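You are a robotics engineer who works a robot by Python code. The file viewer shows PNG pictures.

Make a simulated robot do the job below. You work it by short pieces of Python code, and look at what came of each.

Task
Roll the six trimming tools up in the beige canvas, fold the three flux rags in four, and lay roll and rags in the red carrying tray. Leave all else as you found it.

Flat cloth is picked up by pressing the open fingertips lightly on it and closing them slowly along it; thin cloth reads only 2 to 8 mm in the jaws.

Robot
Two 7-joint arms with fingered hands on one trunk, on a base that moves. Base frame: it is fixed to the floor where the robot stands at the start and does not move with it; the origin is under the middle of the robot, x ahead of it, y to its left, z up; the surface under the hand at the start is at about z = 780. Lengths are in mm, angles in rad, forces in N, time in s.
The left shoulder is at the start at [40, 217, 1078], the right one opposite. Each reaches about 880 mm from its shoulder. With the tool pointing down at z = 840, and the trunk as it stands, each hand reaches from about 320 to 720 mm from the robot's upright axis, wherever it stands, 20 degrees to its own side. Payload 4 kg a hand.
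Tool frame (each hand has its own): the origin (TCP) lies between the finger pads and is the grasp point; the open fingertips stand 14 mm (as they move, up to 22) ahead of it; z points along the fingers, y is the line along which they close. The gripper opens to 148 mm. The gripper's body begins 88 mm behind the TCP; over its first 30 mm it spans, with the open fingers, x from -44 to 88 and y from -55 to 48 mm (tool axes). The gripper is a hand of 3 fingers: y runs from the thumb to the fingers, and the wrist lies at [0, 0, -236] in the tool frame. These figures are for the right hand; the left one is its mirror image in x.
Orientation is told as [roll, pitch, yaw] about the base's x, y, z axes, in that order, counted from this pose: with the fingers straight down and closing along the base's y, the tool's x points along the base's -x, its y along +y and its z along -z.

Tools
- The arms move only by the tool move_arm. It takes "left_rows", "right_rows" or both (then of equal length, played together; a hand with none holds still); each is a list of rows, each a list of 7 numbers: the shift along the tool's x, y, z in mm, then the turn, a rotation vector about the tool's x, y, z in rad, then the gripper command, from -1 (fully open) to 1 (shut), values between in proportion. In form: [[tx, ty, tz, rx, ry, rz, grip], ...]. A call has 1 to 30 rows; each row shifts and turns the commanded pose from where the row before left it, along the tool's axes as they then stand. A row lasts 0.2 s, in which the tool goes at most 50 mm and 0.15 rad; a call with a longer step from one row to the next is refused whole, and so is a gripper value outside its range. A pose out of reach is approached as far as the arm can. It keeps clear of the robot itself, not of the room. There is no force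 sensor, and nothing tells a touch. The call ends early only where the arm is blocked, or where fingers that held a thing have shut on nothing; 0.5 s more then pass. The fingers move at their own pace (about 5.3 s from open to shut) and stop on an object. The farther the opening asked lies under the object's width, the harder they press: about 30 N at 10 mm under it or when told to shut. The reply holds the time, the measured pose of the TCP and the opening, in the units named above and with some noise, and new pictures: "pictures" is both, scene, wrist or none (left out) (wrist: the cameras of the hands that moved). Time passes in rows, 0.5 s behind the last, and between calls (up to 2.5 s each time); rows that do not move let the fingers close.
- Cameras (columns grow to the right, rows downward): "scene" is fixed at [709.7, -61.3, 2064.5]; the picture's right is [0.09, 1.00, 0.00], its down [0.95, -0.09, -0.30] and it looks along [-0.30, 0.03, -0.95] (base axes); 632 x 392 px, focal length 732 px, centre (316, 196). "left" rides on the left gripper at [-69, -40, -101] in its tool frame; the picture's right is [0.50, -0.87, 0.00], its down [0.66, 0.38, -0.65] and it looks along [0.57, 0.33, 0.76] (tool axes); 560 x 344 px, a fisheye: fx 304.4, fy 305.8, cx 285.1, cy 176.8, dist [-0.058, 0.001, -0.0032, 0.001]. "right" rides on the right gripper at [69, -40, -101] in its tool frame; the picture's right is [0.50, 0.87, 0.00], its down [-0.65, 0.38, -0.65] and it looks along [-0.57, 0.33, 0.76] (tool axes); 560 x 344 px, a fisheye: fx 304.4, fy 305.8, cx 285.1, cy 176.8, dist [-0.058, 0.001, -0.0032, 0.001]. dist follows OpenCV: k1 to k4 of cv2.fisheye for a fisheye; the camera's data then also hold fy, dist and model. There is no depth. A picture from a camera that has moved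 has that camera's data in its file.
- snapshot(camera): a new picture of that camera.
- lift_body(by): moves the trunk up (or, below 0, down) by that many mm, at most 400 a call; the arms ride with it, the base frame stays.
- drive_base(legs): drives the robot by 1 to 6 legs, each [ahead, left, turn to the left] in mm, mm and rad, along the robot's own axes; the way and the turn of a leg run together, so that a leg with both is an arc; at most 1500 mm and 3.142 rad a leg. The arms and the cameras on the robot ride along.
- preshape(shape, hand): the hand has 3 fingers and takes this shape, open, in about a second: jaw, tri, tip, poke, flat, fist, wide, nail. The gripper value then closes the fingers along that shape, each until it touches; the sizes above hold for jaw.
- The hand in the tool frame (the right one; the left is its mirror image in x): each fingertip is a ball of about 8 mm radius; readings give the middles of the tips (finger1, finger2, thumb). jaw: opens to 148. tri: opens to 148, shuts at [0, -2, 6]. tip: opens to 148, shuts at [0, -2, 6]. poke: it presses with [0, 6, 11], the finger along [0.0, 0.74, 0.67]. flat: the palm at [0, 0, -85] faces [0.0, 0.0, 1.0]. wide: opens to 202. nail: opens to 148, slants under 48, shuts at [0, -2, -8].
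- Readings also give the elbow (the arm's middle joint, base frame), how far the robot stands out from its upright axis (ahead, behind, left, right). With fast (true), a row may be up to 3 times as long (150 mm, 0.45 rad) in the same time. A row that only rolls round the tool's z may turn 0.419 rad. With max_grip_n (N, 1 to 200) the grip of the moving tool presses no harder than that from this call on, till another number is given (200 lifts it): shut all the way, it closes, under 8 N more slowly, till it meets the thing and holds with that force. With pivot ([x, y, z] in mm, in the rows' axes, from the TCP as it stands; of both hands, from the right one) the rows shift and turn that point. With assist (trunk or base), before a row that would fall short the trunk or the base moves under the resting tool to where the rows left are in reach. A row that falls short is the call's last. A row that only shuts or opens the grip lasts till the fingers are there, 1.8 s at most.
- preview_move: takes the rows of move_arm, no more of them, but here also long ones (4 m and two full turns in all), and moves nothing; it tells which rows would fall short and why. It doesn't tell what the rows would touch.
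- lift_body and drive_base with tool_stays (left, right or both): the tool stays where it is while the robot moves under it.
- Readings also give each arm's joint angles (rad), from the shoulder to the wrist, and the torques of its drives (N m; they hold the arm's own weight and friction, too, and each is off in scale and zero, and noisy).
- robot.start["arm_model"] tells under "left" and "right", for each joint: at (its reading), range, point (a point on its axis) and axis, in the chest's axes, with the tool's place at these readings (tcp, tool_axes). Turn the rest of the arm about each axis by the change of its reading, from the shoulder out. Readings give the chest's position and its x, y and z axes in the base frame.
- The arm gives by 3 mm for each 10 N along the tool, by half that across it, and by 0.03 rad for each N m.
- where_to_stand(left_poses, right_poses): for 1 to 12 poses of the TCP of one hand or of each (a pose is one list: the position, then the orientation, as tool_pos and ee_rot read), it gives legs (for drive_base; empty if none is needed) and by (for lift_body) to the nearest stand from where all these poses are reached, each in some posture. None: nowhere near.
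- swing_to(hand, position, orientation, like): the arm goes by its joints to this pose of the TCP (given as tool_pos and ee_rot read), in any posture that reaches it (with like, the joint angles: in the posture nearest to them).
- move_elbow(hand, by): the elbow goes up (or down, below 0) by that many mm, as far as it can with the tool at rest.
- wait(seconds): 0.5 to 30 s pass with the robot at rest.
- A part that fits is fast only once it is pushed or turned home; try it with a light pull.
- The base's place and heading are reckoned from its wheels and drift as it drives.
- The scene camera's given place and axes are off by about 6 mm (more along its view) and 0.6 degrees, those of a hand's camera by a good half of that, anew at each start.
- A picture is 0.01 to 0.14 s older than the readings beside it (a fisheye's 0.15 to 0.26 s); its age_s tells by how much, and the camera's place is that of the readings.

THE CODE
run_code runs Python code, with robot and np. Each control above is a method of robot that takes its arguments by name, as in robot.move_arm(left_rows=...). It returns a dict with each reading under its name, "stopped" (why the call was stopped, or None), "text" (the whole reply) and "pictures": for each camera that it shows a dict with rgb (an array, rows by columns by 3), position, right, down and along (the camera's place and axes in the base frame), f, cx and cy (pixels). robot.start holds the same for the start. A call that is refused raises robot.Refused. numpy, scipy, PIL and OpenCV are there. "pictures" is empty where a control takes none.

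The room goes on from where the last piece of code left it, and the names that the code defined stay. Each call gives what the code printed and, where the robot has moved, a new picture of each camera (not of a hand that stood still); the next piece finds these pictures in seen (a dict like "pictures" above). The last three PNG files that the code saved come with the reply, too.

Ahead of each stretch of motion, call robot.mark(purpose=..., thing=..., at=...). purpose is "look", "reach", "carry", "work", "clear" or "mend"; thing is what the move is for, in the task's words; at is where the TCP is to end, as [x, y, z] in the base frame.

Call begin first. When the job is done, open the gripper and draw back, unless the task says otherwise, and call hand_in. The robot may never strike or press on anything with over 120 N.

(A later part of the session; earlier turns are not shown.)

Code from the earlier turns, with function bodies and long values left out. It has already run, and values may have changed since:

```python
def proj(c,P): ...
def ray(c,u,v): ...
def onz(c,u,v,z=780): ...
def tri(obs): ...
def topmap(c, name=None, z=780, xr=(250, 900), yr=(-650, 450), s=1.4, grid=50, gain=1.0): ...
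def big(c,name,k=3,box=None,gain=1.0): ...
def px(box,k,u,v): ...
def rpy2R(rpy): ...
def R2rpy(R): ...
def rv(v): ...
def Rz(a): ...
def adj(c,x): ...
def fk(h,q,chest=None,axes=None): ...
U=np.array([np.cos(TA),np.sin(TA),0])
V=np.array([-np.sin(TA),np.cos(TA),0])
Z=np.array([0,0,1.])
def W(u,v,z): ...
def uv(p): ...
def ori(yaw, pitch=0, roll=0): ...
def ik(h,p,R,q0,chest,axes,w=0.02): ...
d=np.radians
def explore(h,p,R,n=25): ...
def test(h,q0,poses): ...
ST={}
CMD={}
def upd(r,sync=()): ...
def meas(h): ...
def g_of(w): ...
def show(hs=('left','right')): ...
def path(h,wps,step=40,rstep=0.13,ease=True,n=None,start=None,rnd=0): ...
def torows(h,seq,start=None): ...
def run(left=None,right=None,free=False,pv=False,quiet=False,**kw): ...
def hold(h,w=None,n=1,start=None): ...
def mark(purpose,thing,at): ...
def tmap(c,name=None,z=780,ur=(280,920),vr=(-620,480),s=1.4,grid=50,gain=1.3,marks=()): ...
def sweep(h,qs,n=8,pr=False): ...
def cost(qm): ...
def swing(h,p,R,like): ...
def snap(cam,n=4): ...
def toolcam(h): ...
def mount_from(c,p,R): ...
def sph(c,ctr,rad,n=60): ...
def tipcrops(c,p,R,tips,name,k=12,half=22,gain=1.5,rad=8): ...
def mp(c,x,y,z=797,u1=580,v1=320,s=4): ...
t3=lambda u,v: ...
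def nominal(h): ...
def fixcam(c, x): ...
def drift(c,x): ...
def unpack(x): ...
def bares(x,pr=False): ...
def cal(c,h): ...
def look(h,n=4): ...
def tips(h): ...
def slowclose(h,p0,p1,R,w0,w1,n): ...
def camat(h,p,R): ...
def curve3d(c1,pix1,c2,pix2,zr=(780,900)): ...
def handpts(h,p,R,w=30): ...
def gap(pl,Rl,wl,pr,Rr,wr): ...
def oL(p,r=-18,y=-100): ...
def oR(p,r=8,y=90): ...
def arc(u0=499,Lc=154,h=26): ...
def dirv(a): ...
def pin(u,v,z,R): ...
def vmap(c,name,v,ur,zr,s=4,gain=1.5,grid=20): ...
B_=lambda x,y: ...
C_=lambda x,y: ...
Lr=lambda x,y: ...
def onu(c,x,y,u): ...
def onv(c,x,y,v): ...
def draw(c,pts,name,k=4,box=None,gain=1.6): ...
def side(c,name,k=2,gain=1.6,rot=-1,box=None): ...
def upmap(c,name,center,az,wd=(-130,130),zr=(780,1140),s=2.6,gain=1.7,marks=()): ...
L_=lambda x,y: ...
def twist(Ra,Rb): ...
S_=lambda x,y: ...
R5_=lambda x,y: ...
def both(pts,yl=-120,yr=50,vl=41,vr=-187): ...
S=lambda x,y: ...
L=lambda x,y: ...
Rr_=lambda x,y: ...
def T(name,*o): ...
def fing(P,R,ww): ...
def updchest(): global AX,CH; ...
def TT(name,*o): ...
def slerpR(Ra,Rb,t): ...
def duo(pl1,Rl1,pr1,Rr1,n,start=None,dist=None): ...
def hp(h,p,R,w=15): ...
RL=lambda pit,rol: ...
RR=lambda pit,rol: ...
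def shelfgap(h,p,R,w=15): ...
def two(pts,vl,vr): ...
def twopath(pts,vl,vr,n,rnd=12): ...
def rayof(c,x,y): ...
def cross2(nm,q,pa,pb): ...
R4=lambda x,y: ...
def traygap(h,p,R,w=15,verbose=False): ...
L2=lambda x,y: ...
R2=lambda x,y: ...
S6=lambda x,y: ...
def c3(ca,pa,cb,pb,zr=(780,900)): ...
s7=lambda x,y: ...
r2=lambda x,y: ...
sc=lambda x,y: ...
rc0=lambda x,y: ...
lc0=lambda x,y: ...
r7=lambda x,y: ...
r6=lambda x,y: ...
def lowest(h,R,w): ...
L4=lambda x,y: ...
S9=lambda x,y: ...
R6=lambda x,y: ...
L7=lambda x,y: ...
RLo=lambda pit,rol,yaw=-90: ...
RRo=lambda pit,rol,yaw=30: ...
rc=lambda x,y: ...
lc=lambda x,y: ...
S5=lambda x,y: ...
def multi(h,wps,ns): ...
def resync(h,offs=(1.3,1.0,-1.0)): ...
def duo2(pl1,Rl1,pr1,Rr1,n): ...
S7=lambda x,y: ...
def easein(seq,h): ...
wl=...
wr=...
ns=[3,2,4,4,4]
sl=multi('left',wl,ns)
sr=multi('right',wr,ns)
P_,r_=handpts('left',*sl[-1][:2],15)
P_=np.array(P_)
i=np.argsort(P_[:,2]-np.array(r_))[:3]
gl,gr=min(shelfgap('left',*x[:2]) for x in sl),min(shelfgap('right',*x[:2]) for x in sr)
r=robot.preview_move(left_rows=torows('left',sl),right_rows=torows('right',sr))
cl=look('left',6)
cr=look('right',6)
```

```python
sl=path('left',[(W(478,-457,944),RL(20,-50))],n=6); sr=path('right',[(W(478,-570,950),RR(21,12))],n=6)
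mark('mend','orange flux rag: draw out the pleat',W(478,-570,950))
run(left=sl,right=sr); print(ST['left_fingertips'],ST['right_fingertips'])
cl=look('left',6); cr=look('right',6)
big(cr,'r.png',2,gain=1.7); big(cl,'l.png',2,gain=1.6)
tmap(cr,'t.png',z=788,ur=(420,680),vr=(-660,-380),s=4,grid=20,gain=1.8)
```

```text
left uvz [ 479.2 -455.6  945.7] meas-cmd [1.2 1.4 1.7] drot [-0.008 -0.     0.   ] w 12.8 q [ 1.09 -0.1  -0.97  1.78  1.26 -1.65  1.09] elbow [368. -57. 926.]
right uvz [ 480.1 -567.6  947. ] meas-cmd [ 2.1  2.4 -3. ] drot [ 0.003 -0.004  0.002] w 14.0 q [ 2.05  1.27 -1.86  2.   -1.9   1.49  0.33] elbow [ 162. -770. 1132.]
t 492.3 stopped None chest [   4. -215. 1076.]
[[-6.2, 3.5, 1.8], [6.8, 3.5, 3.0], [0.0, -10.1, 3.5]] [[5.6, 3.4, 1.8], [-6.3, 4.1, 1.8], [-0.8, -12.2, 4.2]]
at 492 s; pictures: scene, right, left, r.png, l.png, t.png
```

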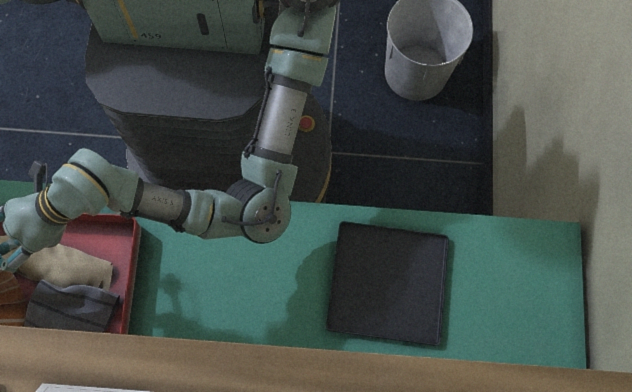

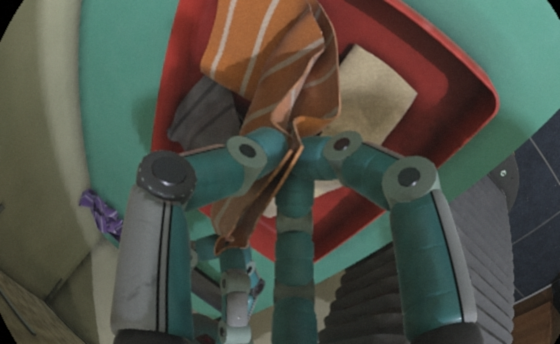

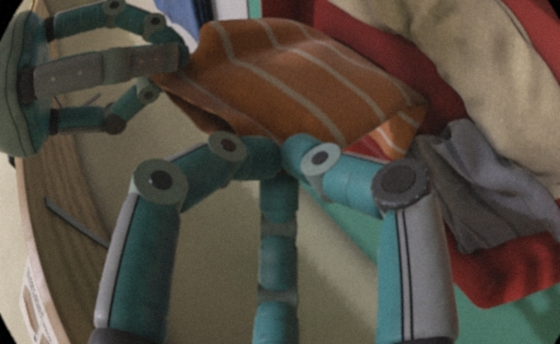

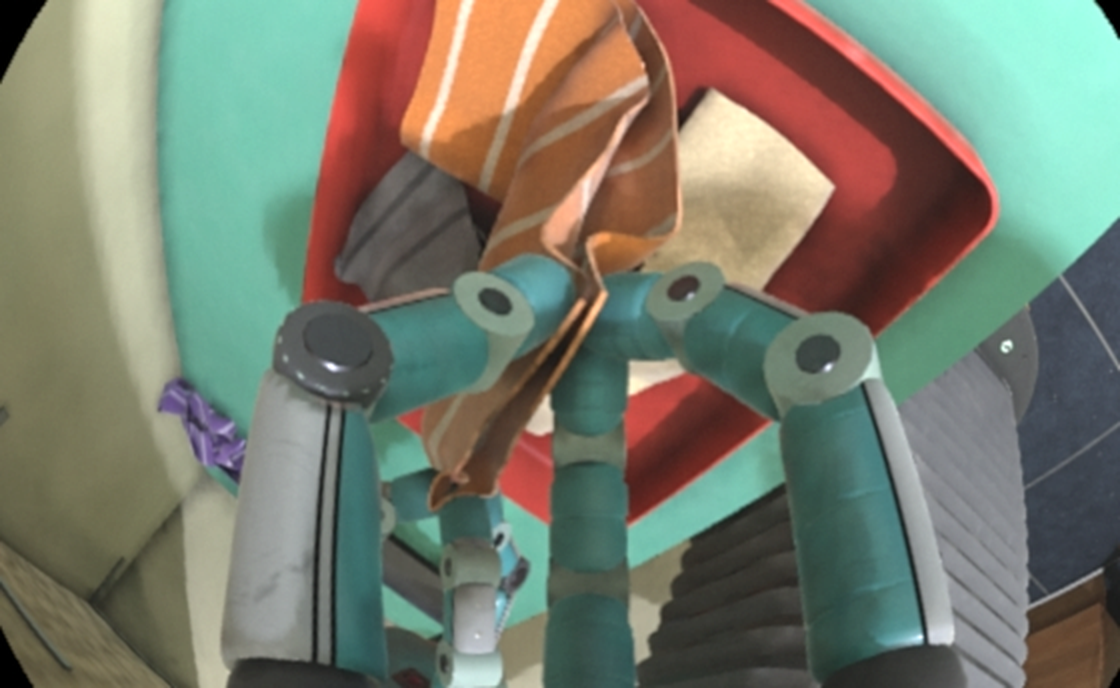

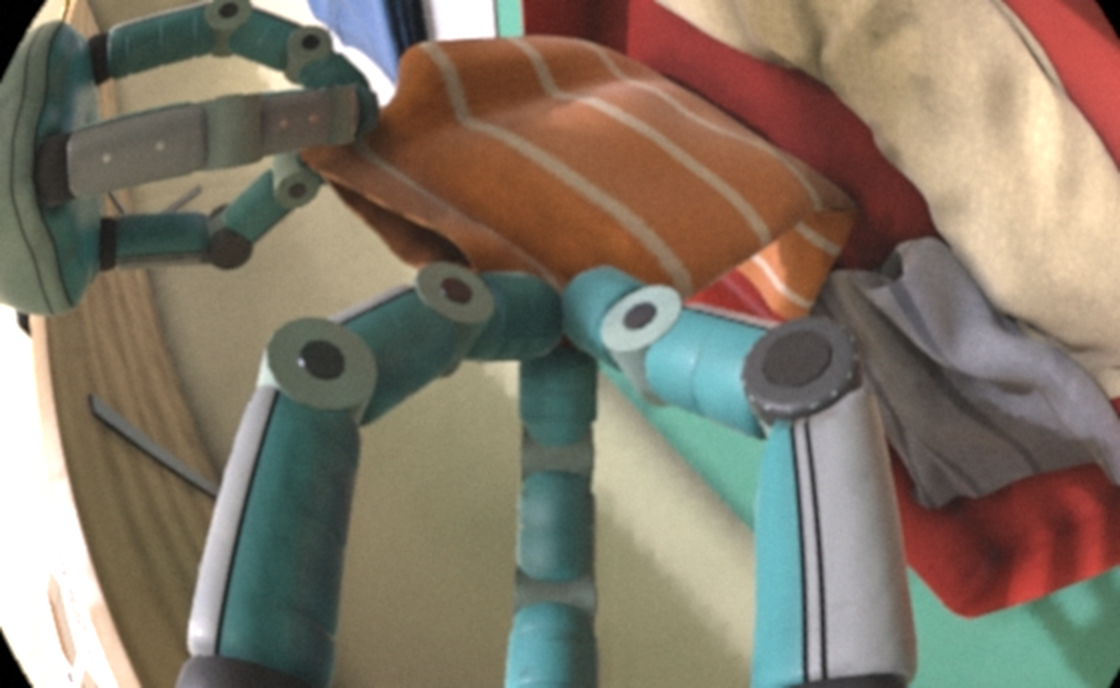

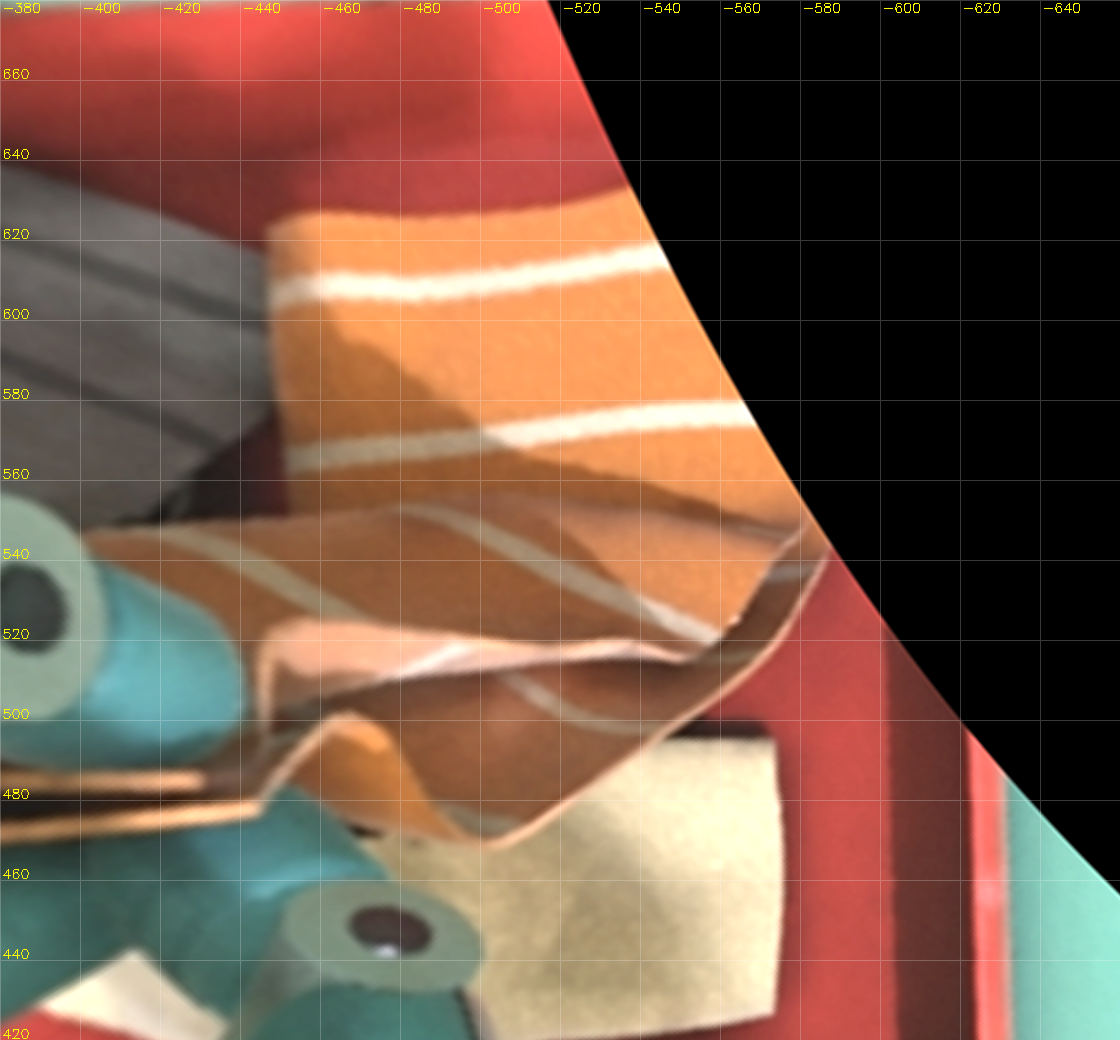

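```python
wl=[(W(446,-457,908),RL(22,-50)),(W(428,-457,876),RL(22,-48)),(W(472,-457,876),RL(10,-48))]
wr=[(W(448,-570,913),RR(23,12)),(W(432,-570,881),RR(23,12)),(W(474,-570,881),RR(11,12))]
ns=[4,3,5]
sl=multi('left',wl,ns); sr=multi('right',wr,ns)
print(min(traygap('left',*x[:2])[0] for x in sl),min(traygap('left',*x[:2])[1] for x in sl),min(traygap('right',*x[:2])[0] for x in sr))
r=robot.preview_move(left_rows=torows('left',sl),right_rows=torows('right',sr)); print(r['text'][:30])
assert 'every row' in r['text']
mark('work','orange flux rag: second fold in the tray',W(474,-570,881))
run(left=sl,right=sr); print(ST['left_fingertips'],ST['right_fingertips'])
cl=look('left',6); cr=look('right',6)
big(cr,'r.png',2,gain=1.7); big(cl,'l.png',2,gain=1.6)
tmap(cr,'t.png',z=788,ur=(420,680),vr=(-660,-380),s=4,grid=20,gain=1.8)
```

```text
28 852 52
every row is in reach
left fin
left uvz [ 473.1 -455.7  878.2] meas-cmd [1.1 1.3 2.2] drot [-0.008 -0.003 -0.005] w 12.6 q [ 1.01 -0.07 -0.99  1.66  1.38 -1.52  0.84] elbow [356. -46. 899.]
right uvz [ 476.2 -567.6  877.8] meas-cmd [ 2.2  2.4 -3.2] drot [ 0.006 -0.003  0.003] w 14.0 q [ 1.95  1.2  -1.96  1.89 -1.82  1.43  0.25] elbow [ 188. -761. 1124.]
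t 495.3 stopped None chest [   4. -215. 1076.]
[[-6.2, 3.5, 1.8], [6.8, 3.5, 3.0], [0.0, -10.1, 3.5]] [[5.6, 3.4, 1.8], [-5.2, 3.8, 1.9], [-0.8, -12.2, 4.2]]
at 495 s; pictures: scene, right, left, r.png, l.png, t.png
```

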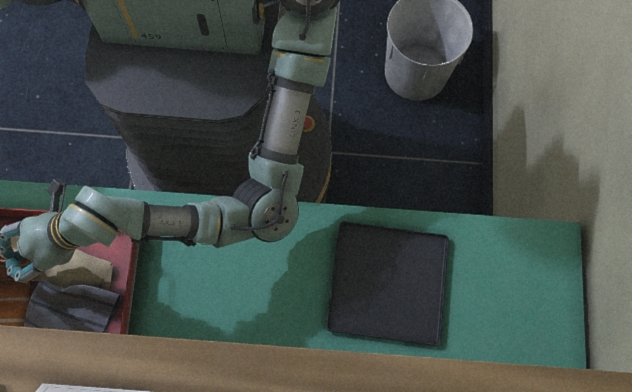

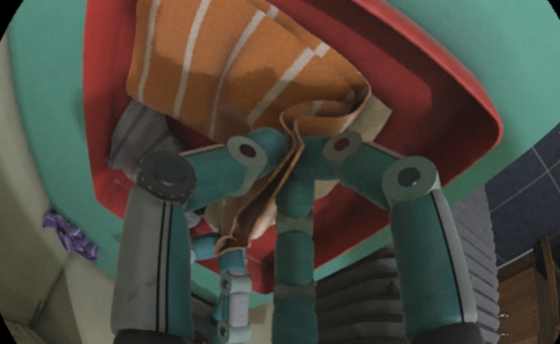

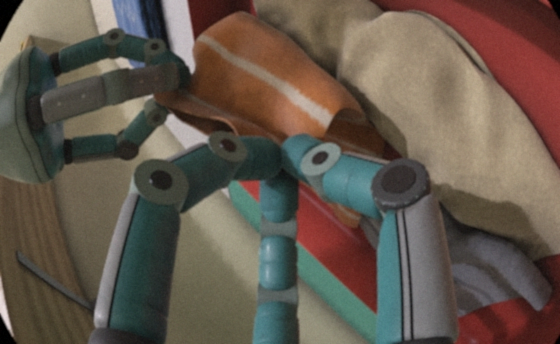

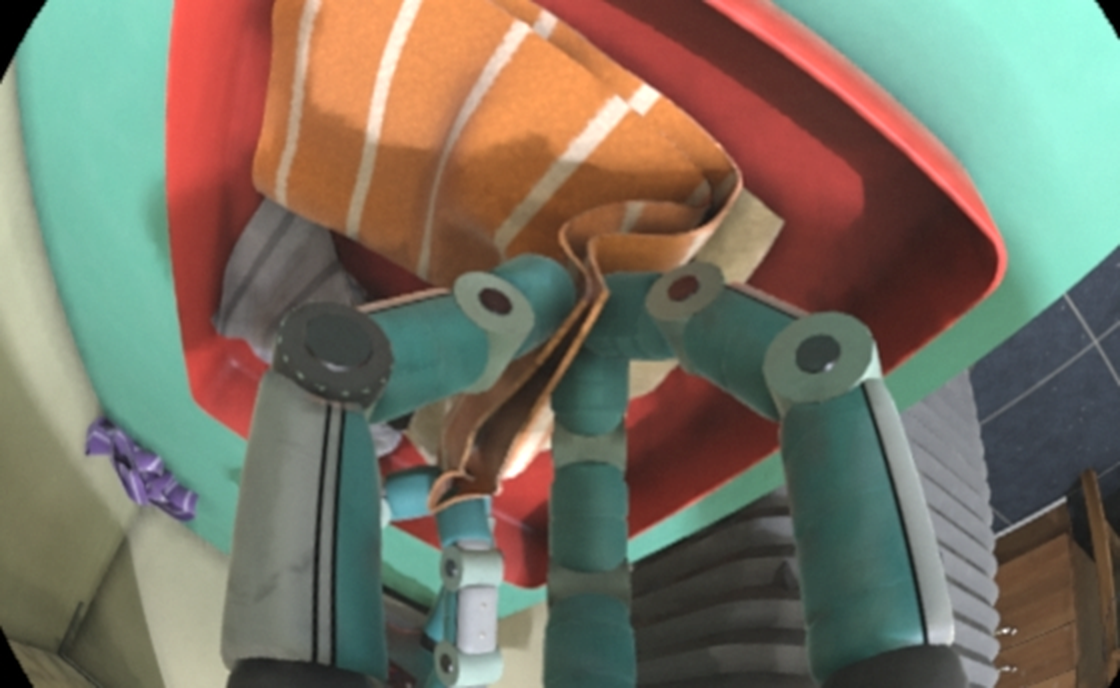

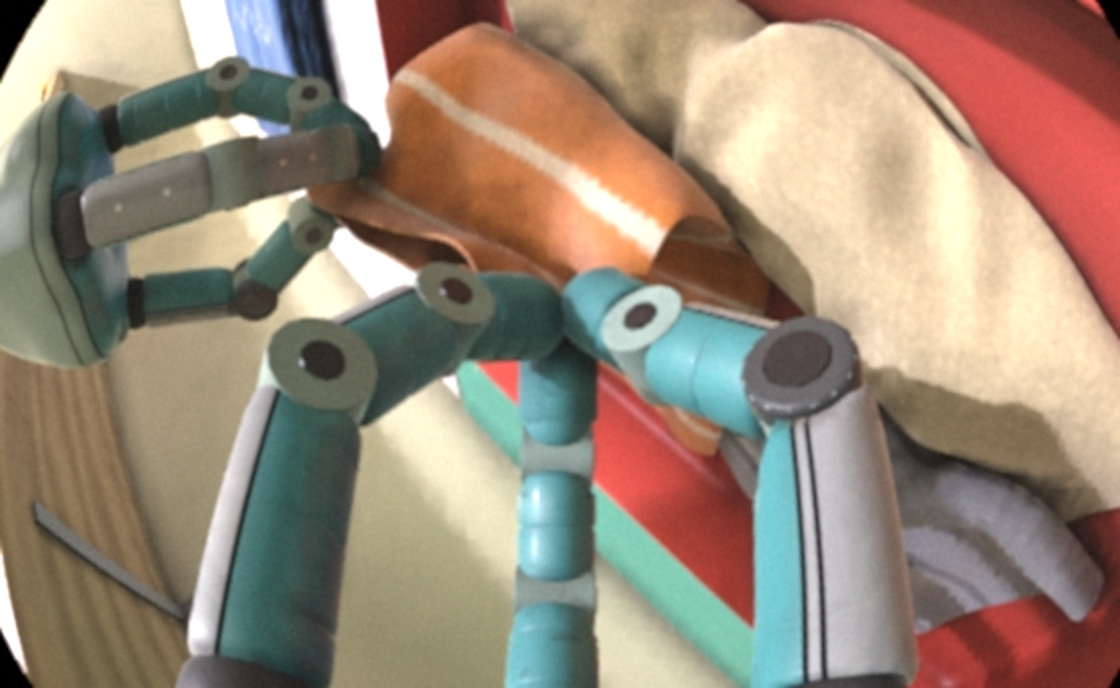

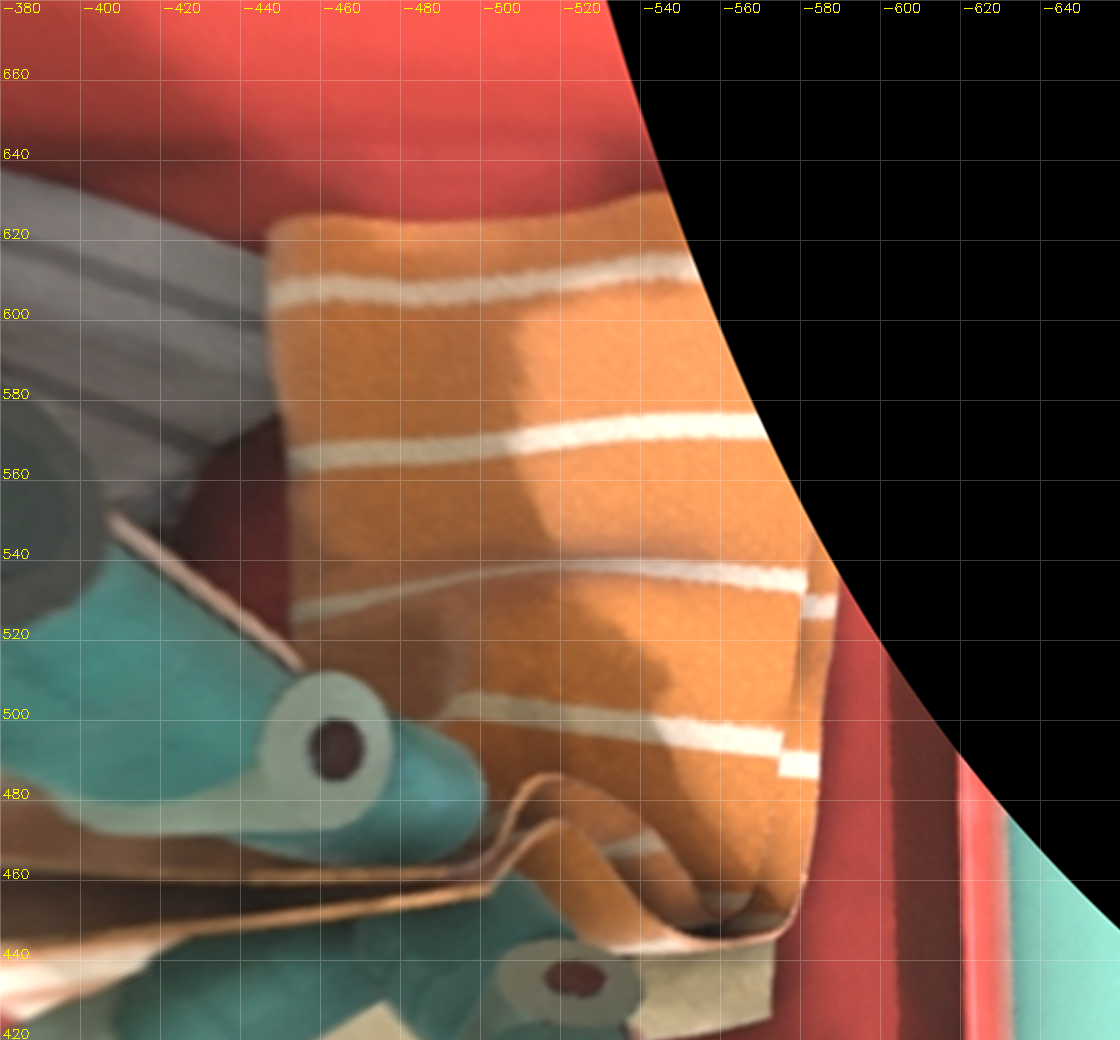

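```python
Rl=ori(d(-142),d(4),d(-48)); Rr=RR(-4,8)
for w_ in (14,34): print(traygap('left',W(598,-455,837),Rl,w_),traygap('right',W(600,-566,835),Rr,w_),gap(W(598,-455,837),Rl,w_,W(600,-566,835),Rr,w_)[0],shelfgap('right',W(600,-566,835),Rr))
wl=[(W(520,-457,884),RL(8,-48)),(W(570,-456,860),RL(5,-48)),(W(597,-456,835),Rl)]
wr=[(W(520,-570,889),RR(8,11)),(W(570,-569,865),RR(2,9)),(W(598,-568,838),Rr)]
ns=[3,4,4]
sl=multi('left',wl,ns); sr=multi('right',wr,ns)
gs=min(shelfgap('right',*x[:2]) for x in sr); print(gs,[traygap('right',*x[:2])[0] for x in sr],[traygap('left',*x[:2])[0] for x in sl])
r=robot.preview_move(left_rows=torows('left',sl),right_rows=torows('right',sr)); print(r['text'][:200])
```

```text
(12, 815) (12, 819) 49.9 45
(6, 809) (6, 818) 39.7 45
29 [57, 59, 60, 57, 53, 49, 45, 41, 36, 26, 15] [76, 92, 104, 91, 77, 64, 51, 40, 30, 21, 11]
every row is in reach
left fingertips at the last pose, as now bent (base frame): [[513.0, -551.0, 840.0], [525.0, -548.0, 835.0], [511.0, -543.0, 828.0]]
right fingertips at the last pose, as now ben
at 495 s; pictures: scene
```

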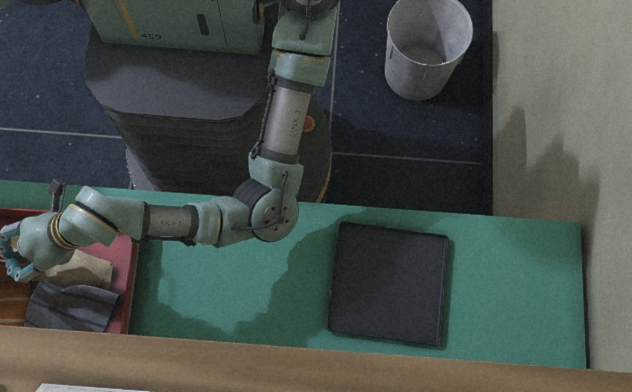

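```python
run(left=sl,right=sr); print(ST['left_fingertips'],ST['right_fingertips'])
cs=look('scene',4); cl=look('left',6); cr=look('right',6)
big(cr,'r.png',2,gain=1.7); big(cl,'l.png',2,gain=1.6)
tmap(cr,'t.png',z=800,ur=(420,680),vr=(-660,-380),s=4,grid=20,gain=1.8)
```

```text
left uvz [ 598.6 -456.2  837.5] meas-cmd [ 1.6 -0.2  2.5] drot [-0.004 -0.003 -0.004] w 12.6 q [ 1.15 -0.22 -0.82  0.85  1.62 -1.38  0.24] elbow [369. -99. 952.]
right uvz [ 601.2 -565.4  835. ] meas-cmd [ 3.2  2.6 -3. ] drot [ 0.005 -0.005  0.003] w 14.0 q [ 1.74  0.68 -2.01  0.99 -1.63  1.68 -0.3 ] elbow [ 338. -637. 1117.]
t 498.1 stopped None chest [   5. -215. 1076.]
[[-6.2, 3.5, 1.8], [7.5, 3.2, 3.5], [0.0, -10.1, 3.5]] [[5.6, 3.4, 1.8], [-5.2, 3.8, 1.9], [-0.8, -12.2, 4.2]]
at 498 s; pictures: scene, right, left, r.png, l.png, t.png
```

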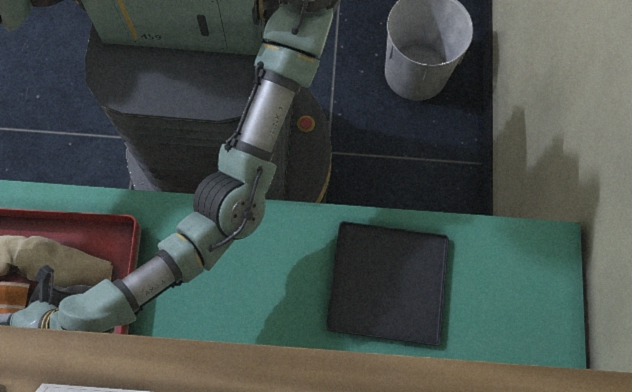

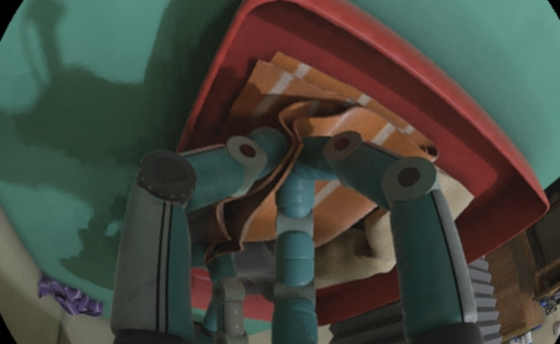

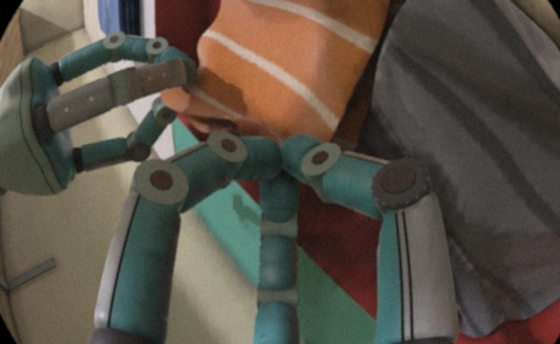

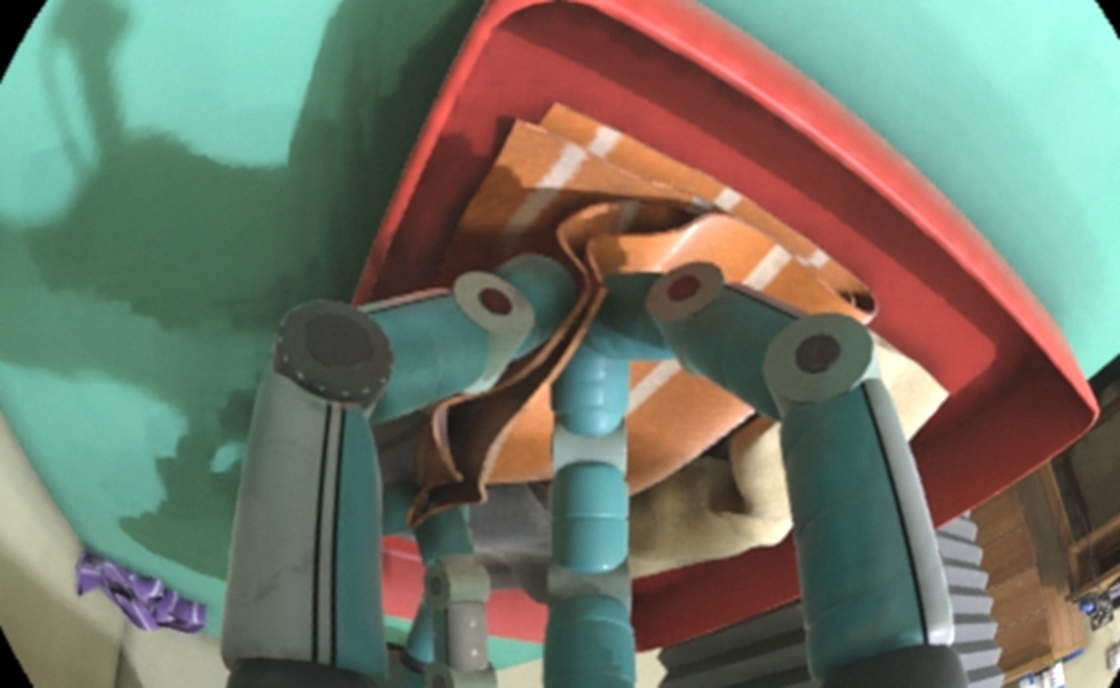

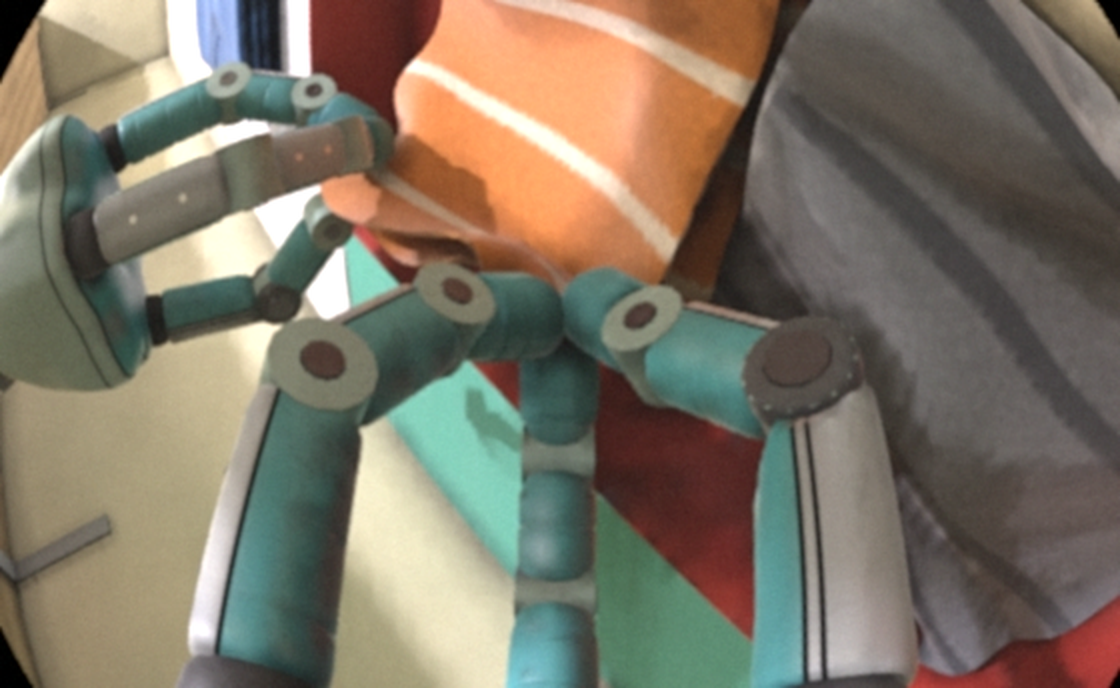

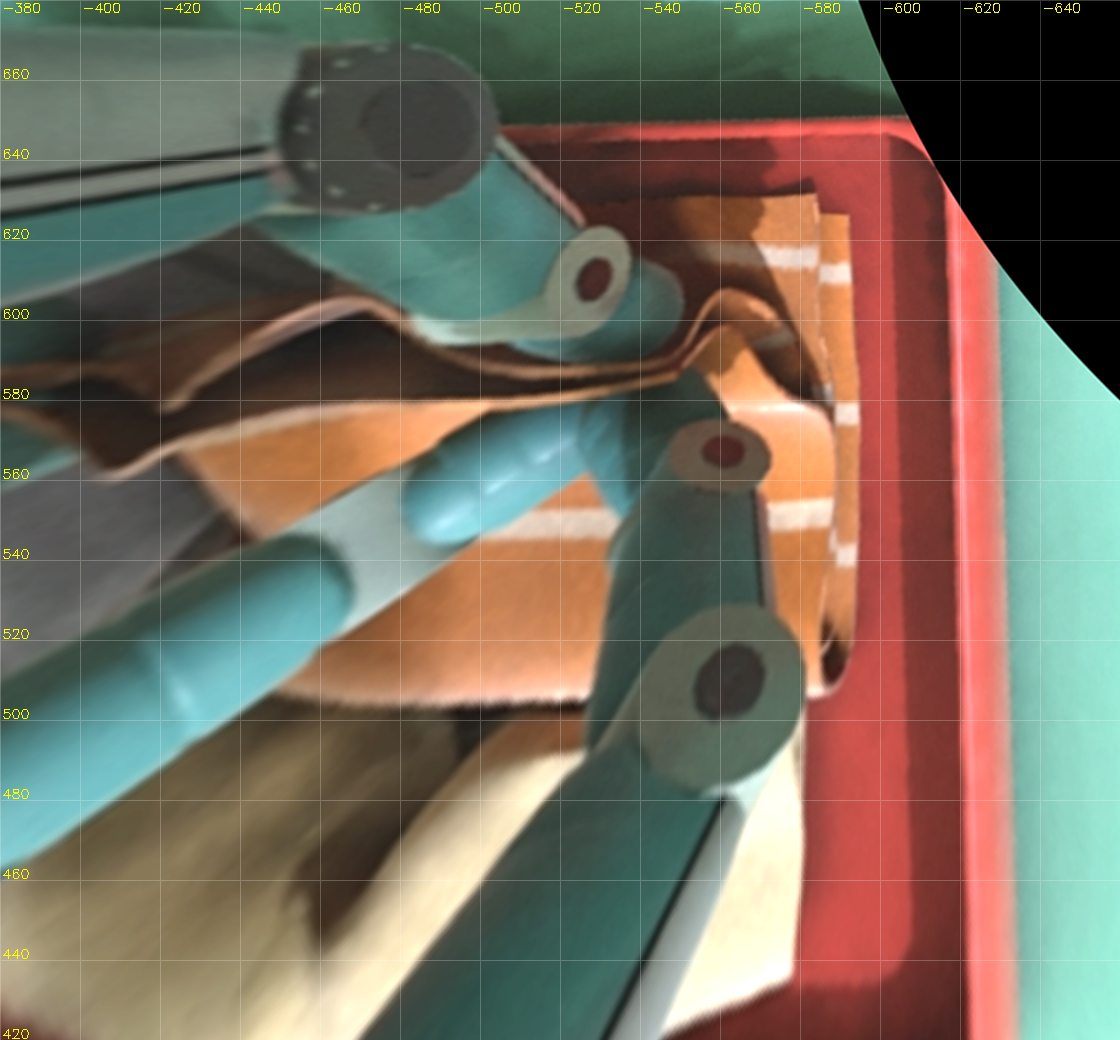

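```python
pl,Rl=CMD['left']; pr,Rr=CMD['right']
mark('clear','orange flux rag',W(540,-560,930))
sl=slowclose('left',pl,pl+3*U+3*Z,Rl,13,34,4); sr=slowclose('right',pr,pr+3*U+4*Z,Rr,13,34,4)
sl+=[sl[-1]]; sr+=[sr[-1]]
sl+=path('left',[(pl+12*U+36*Z+18*V,Rl,34),(W(565,-400,925),RL(8,-35),36)],n=8,start=sl[-1],rnd=12)
sr+=path('right',[(pr+14*U+36*Z,RR(3,8),34),(W(560,-560,925),RR(18,14),36)],n=8,start=sr[-1],rnd=12)
gs=min(shelfgap('right',*x[:2],34) for x in sr); print(gs,[traygap('right',*x[:2],34)[0] for x in sr],[traygap('left',*x[:2],34)[0] for x in sl])
r=robot.preview_move(left_rows=torows('left',sl),right_rows=torows('right',sr)); print(r['text'][:30])
assert gs>15 and 'every row' in r['text']
run(left=sl,right=sr)
cs=look('scene',6); cl=look('left',6); cr=look('right',6)
big(cr,'r.png',2,gain=1.7); big(cl,'l.png',2,gain=1.6)
tmap(cr,'t.png',z=795,ur=(400,680),vr=(-660,-260),s=3.4,grid=20,gain=1.8)
```

```text
10 [10, 11, 10, 10, 10, 12, 24, 38, 53, 65, 74, 83, 87] [5, 5, 5, 6, 6, 9, 20, 34, 48, 62, 76, 90, 97]
every row is in reach
left fin
Traceback (most recent call last):
  File "code228", line 9, in <module>
    assert gs>15 and 'every row' in r['text']
           ^^^^^^^^^^^^^^^^^^^^^^^^^^^^^^^^^^
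AssertionError
at 498 s; pictures: scene
```

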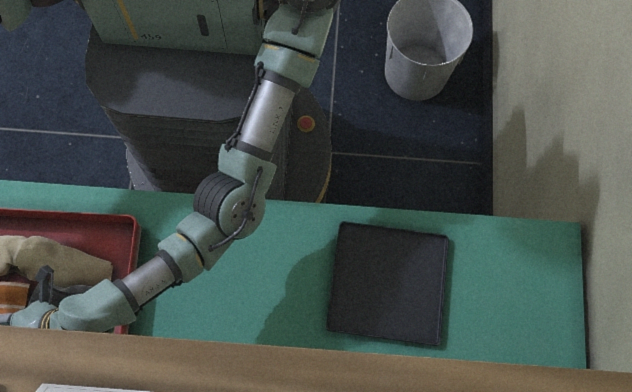

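```python
sr=slowclose('right',pr,pr+3*U+4*Z,Rr,13,34,4); sr+=[sr[-1]]
sr+=path('right',[(pr+12*U+26*Z,RR(8,10),34),(W(560,-560,915),RR(26,16),36)],n=8,start=sr[-1],rnd=12)
sl=[(p+2*Z,R,g) for p,R,g in sl]
gs=min(shelfgap('right',*x[:2],34) for x in sr); print(gs,[traygap('right',*x[:2],34)[0] for x in sr])
assert gs>20
run(left=sl,right=sr)
cs=look('scene',6); cl=look('left',6); cr=look('right',6)
big(cr,'r.png',2,gain=1.7); big(cl,'l.png',2,gain=1.6)
tmap(cr,'t.png',z=795,ur=(400,680),vr=(-660,-260),s=3.4,grid=20,gain=1.8)
```

```text
27 [10, 11, 10, 10, 10, 10, 15, 29, 44, 54, 63, 73, 77]
left uvz [ 565.6 -399.3  929.3] meas-cmd [0.6 0.7 2.3] drot [-0.006  0.003 -0.001] w 34.6 q [ 1.32 -0.07 -0.95  1.26  1.74 -1.74  0.68] elbow [ 396.  -47. 1004.]
right uvz [ 562.9 -557.4  912.7] meas-cmd [ 2.9  2.6 -2.3] drot [ 0.003 -0.004 -0.002] w 36.4 q [ 1.89  1.14 -1.86  1.78 -1.84  1.18  0.38] elbow [ 210. -750. 1125.]
t 501.9 stopped None chest [   4. -215. 1077.]
at 502 s; pictures: scene, right, left, r.png, l.png, t.png
```

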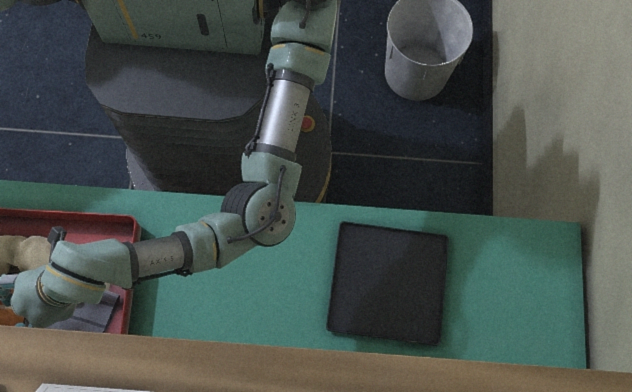

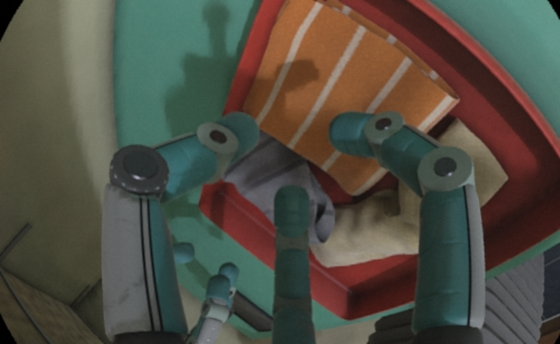

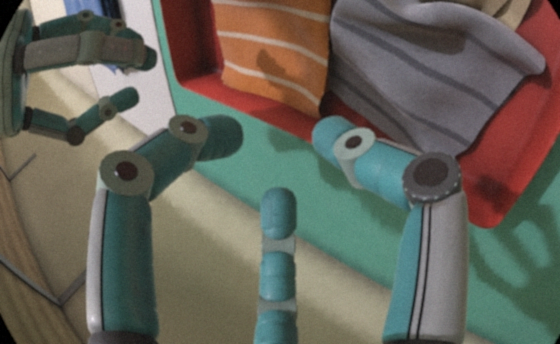

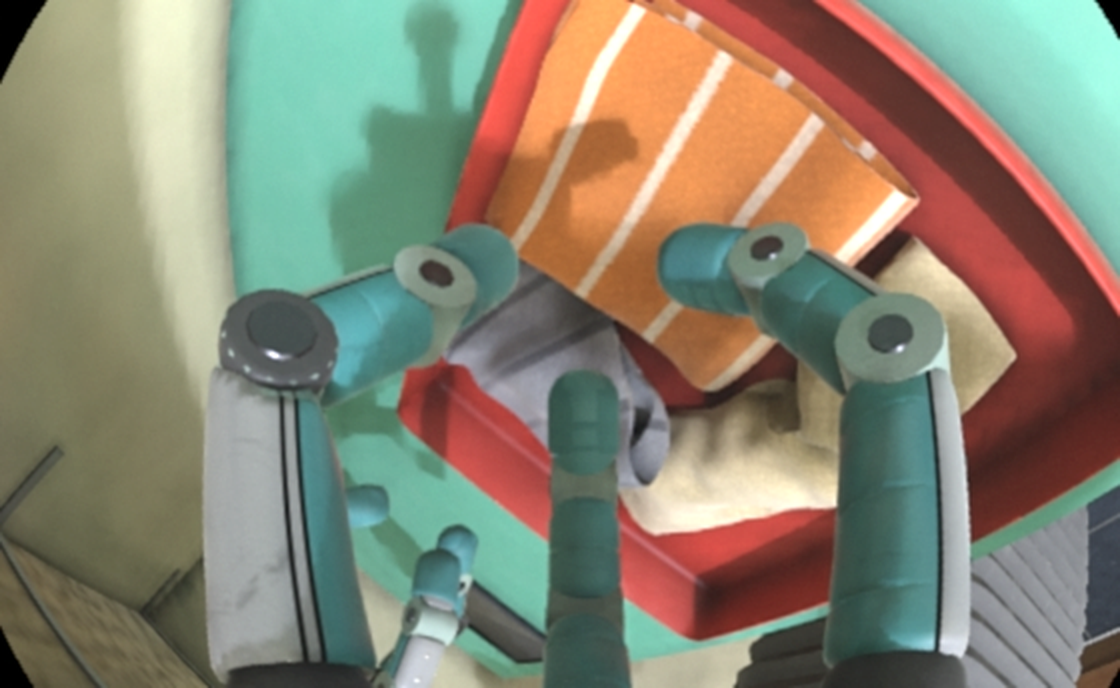

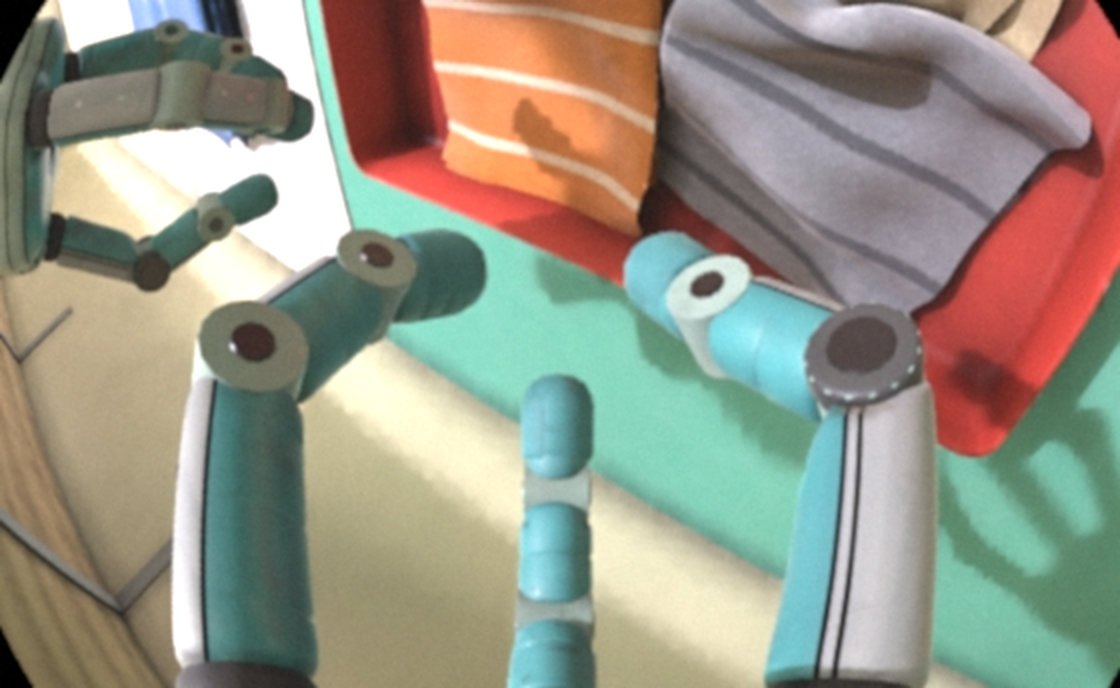

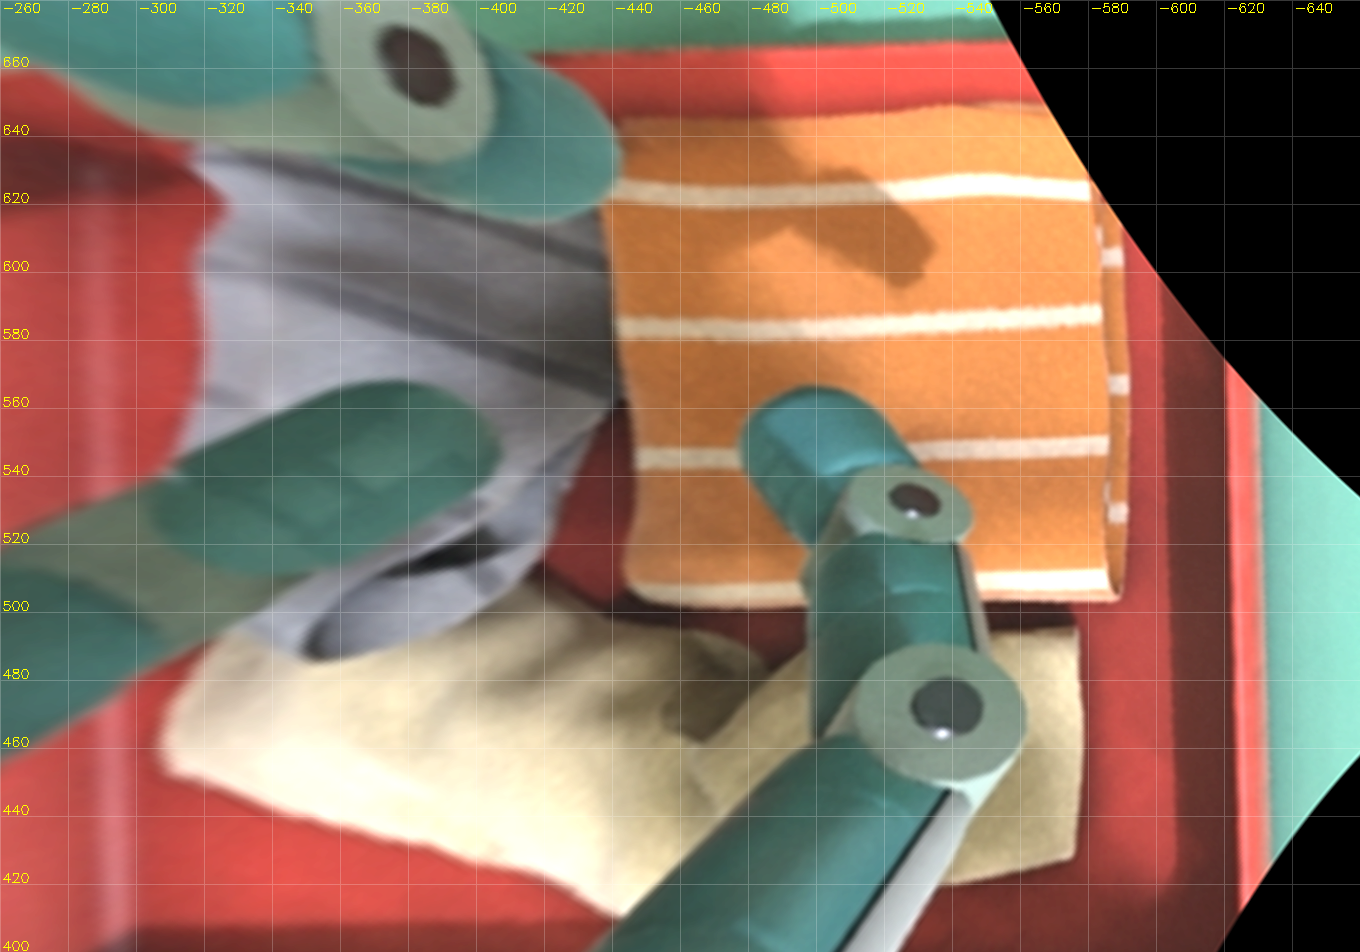

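```python
big(cl,'l.png',6,box=(400,0,560,130),gain=1.5)
big(cs,'s.png',9,box=(40,260,150,340),gain=2.0)
tmap(cl,'t.png',z=800,ur=(460,660),vr=(-460,-260),s=5,grid=10,gain=1.5)
```

```text
at 502 s; pictures: l.png, s.png, t.png
```

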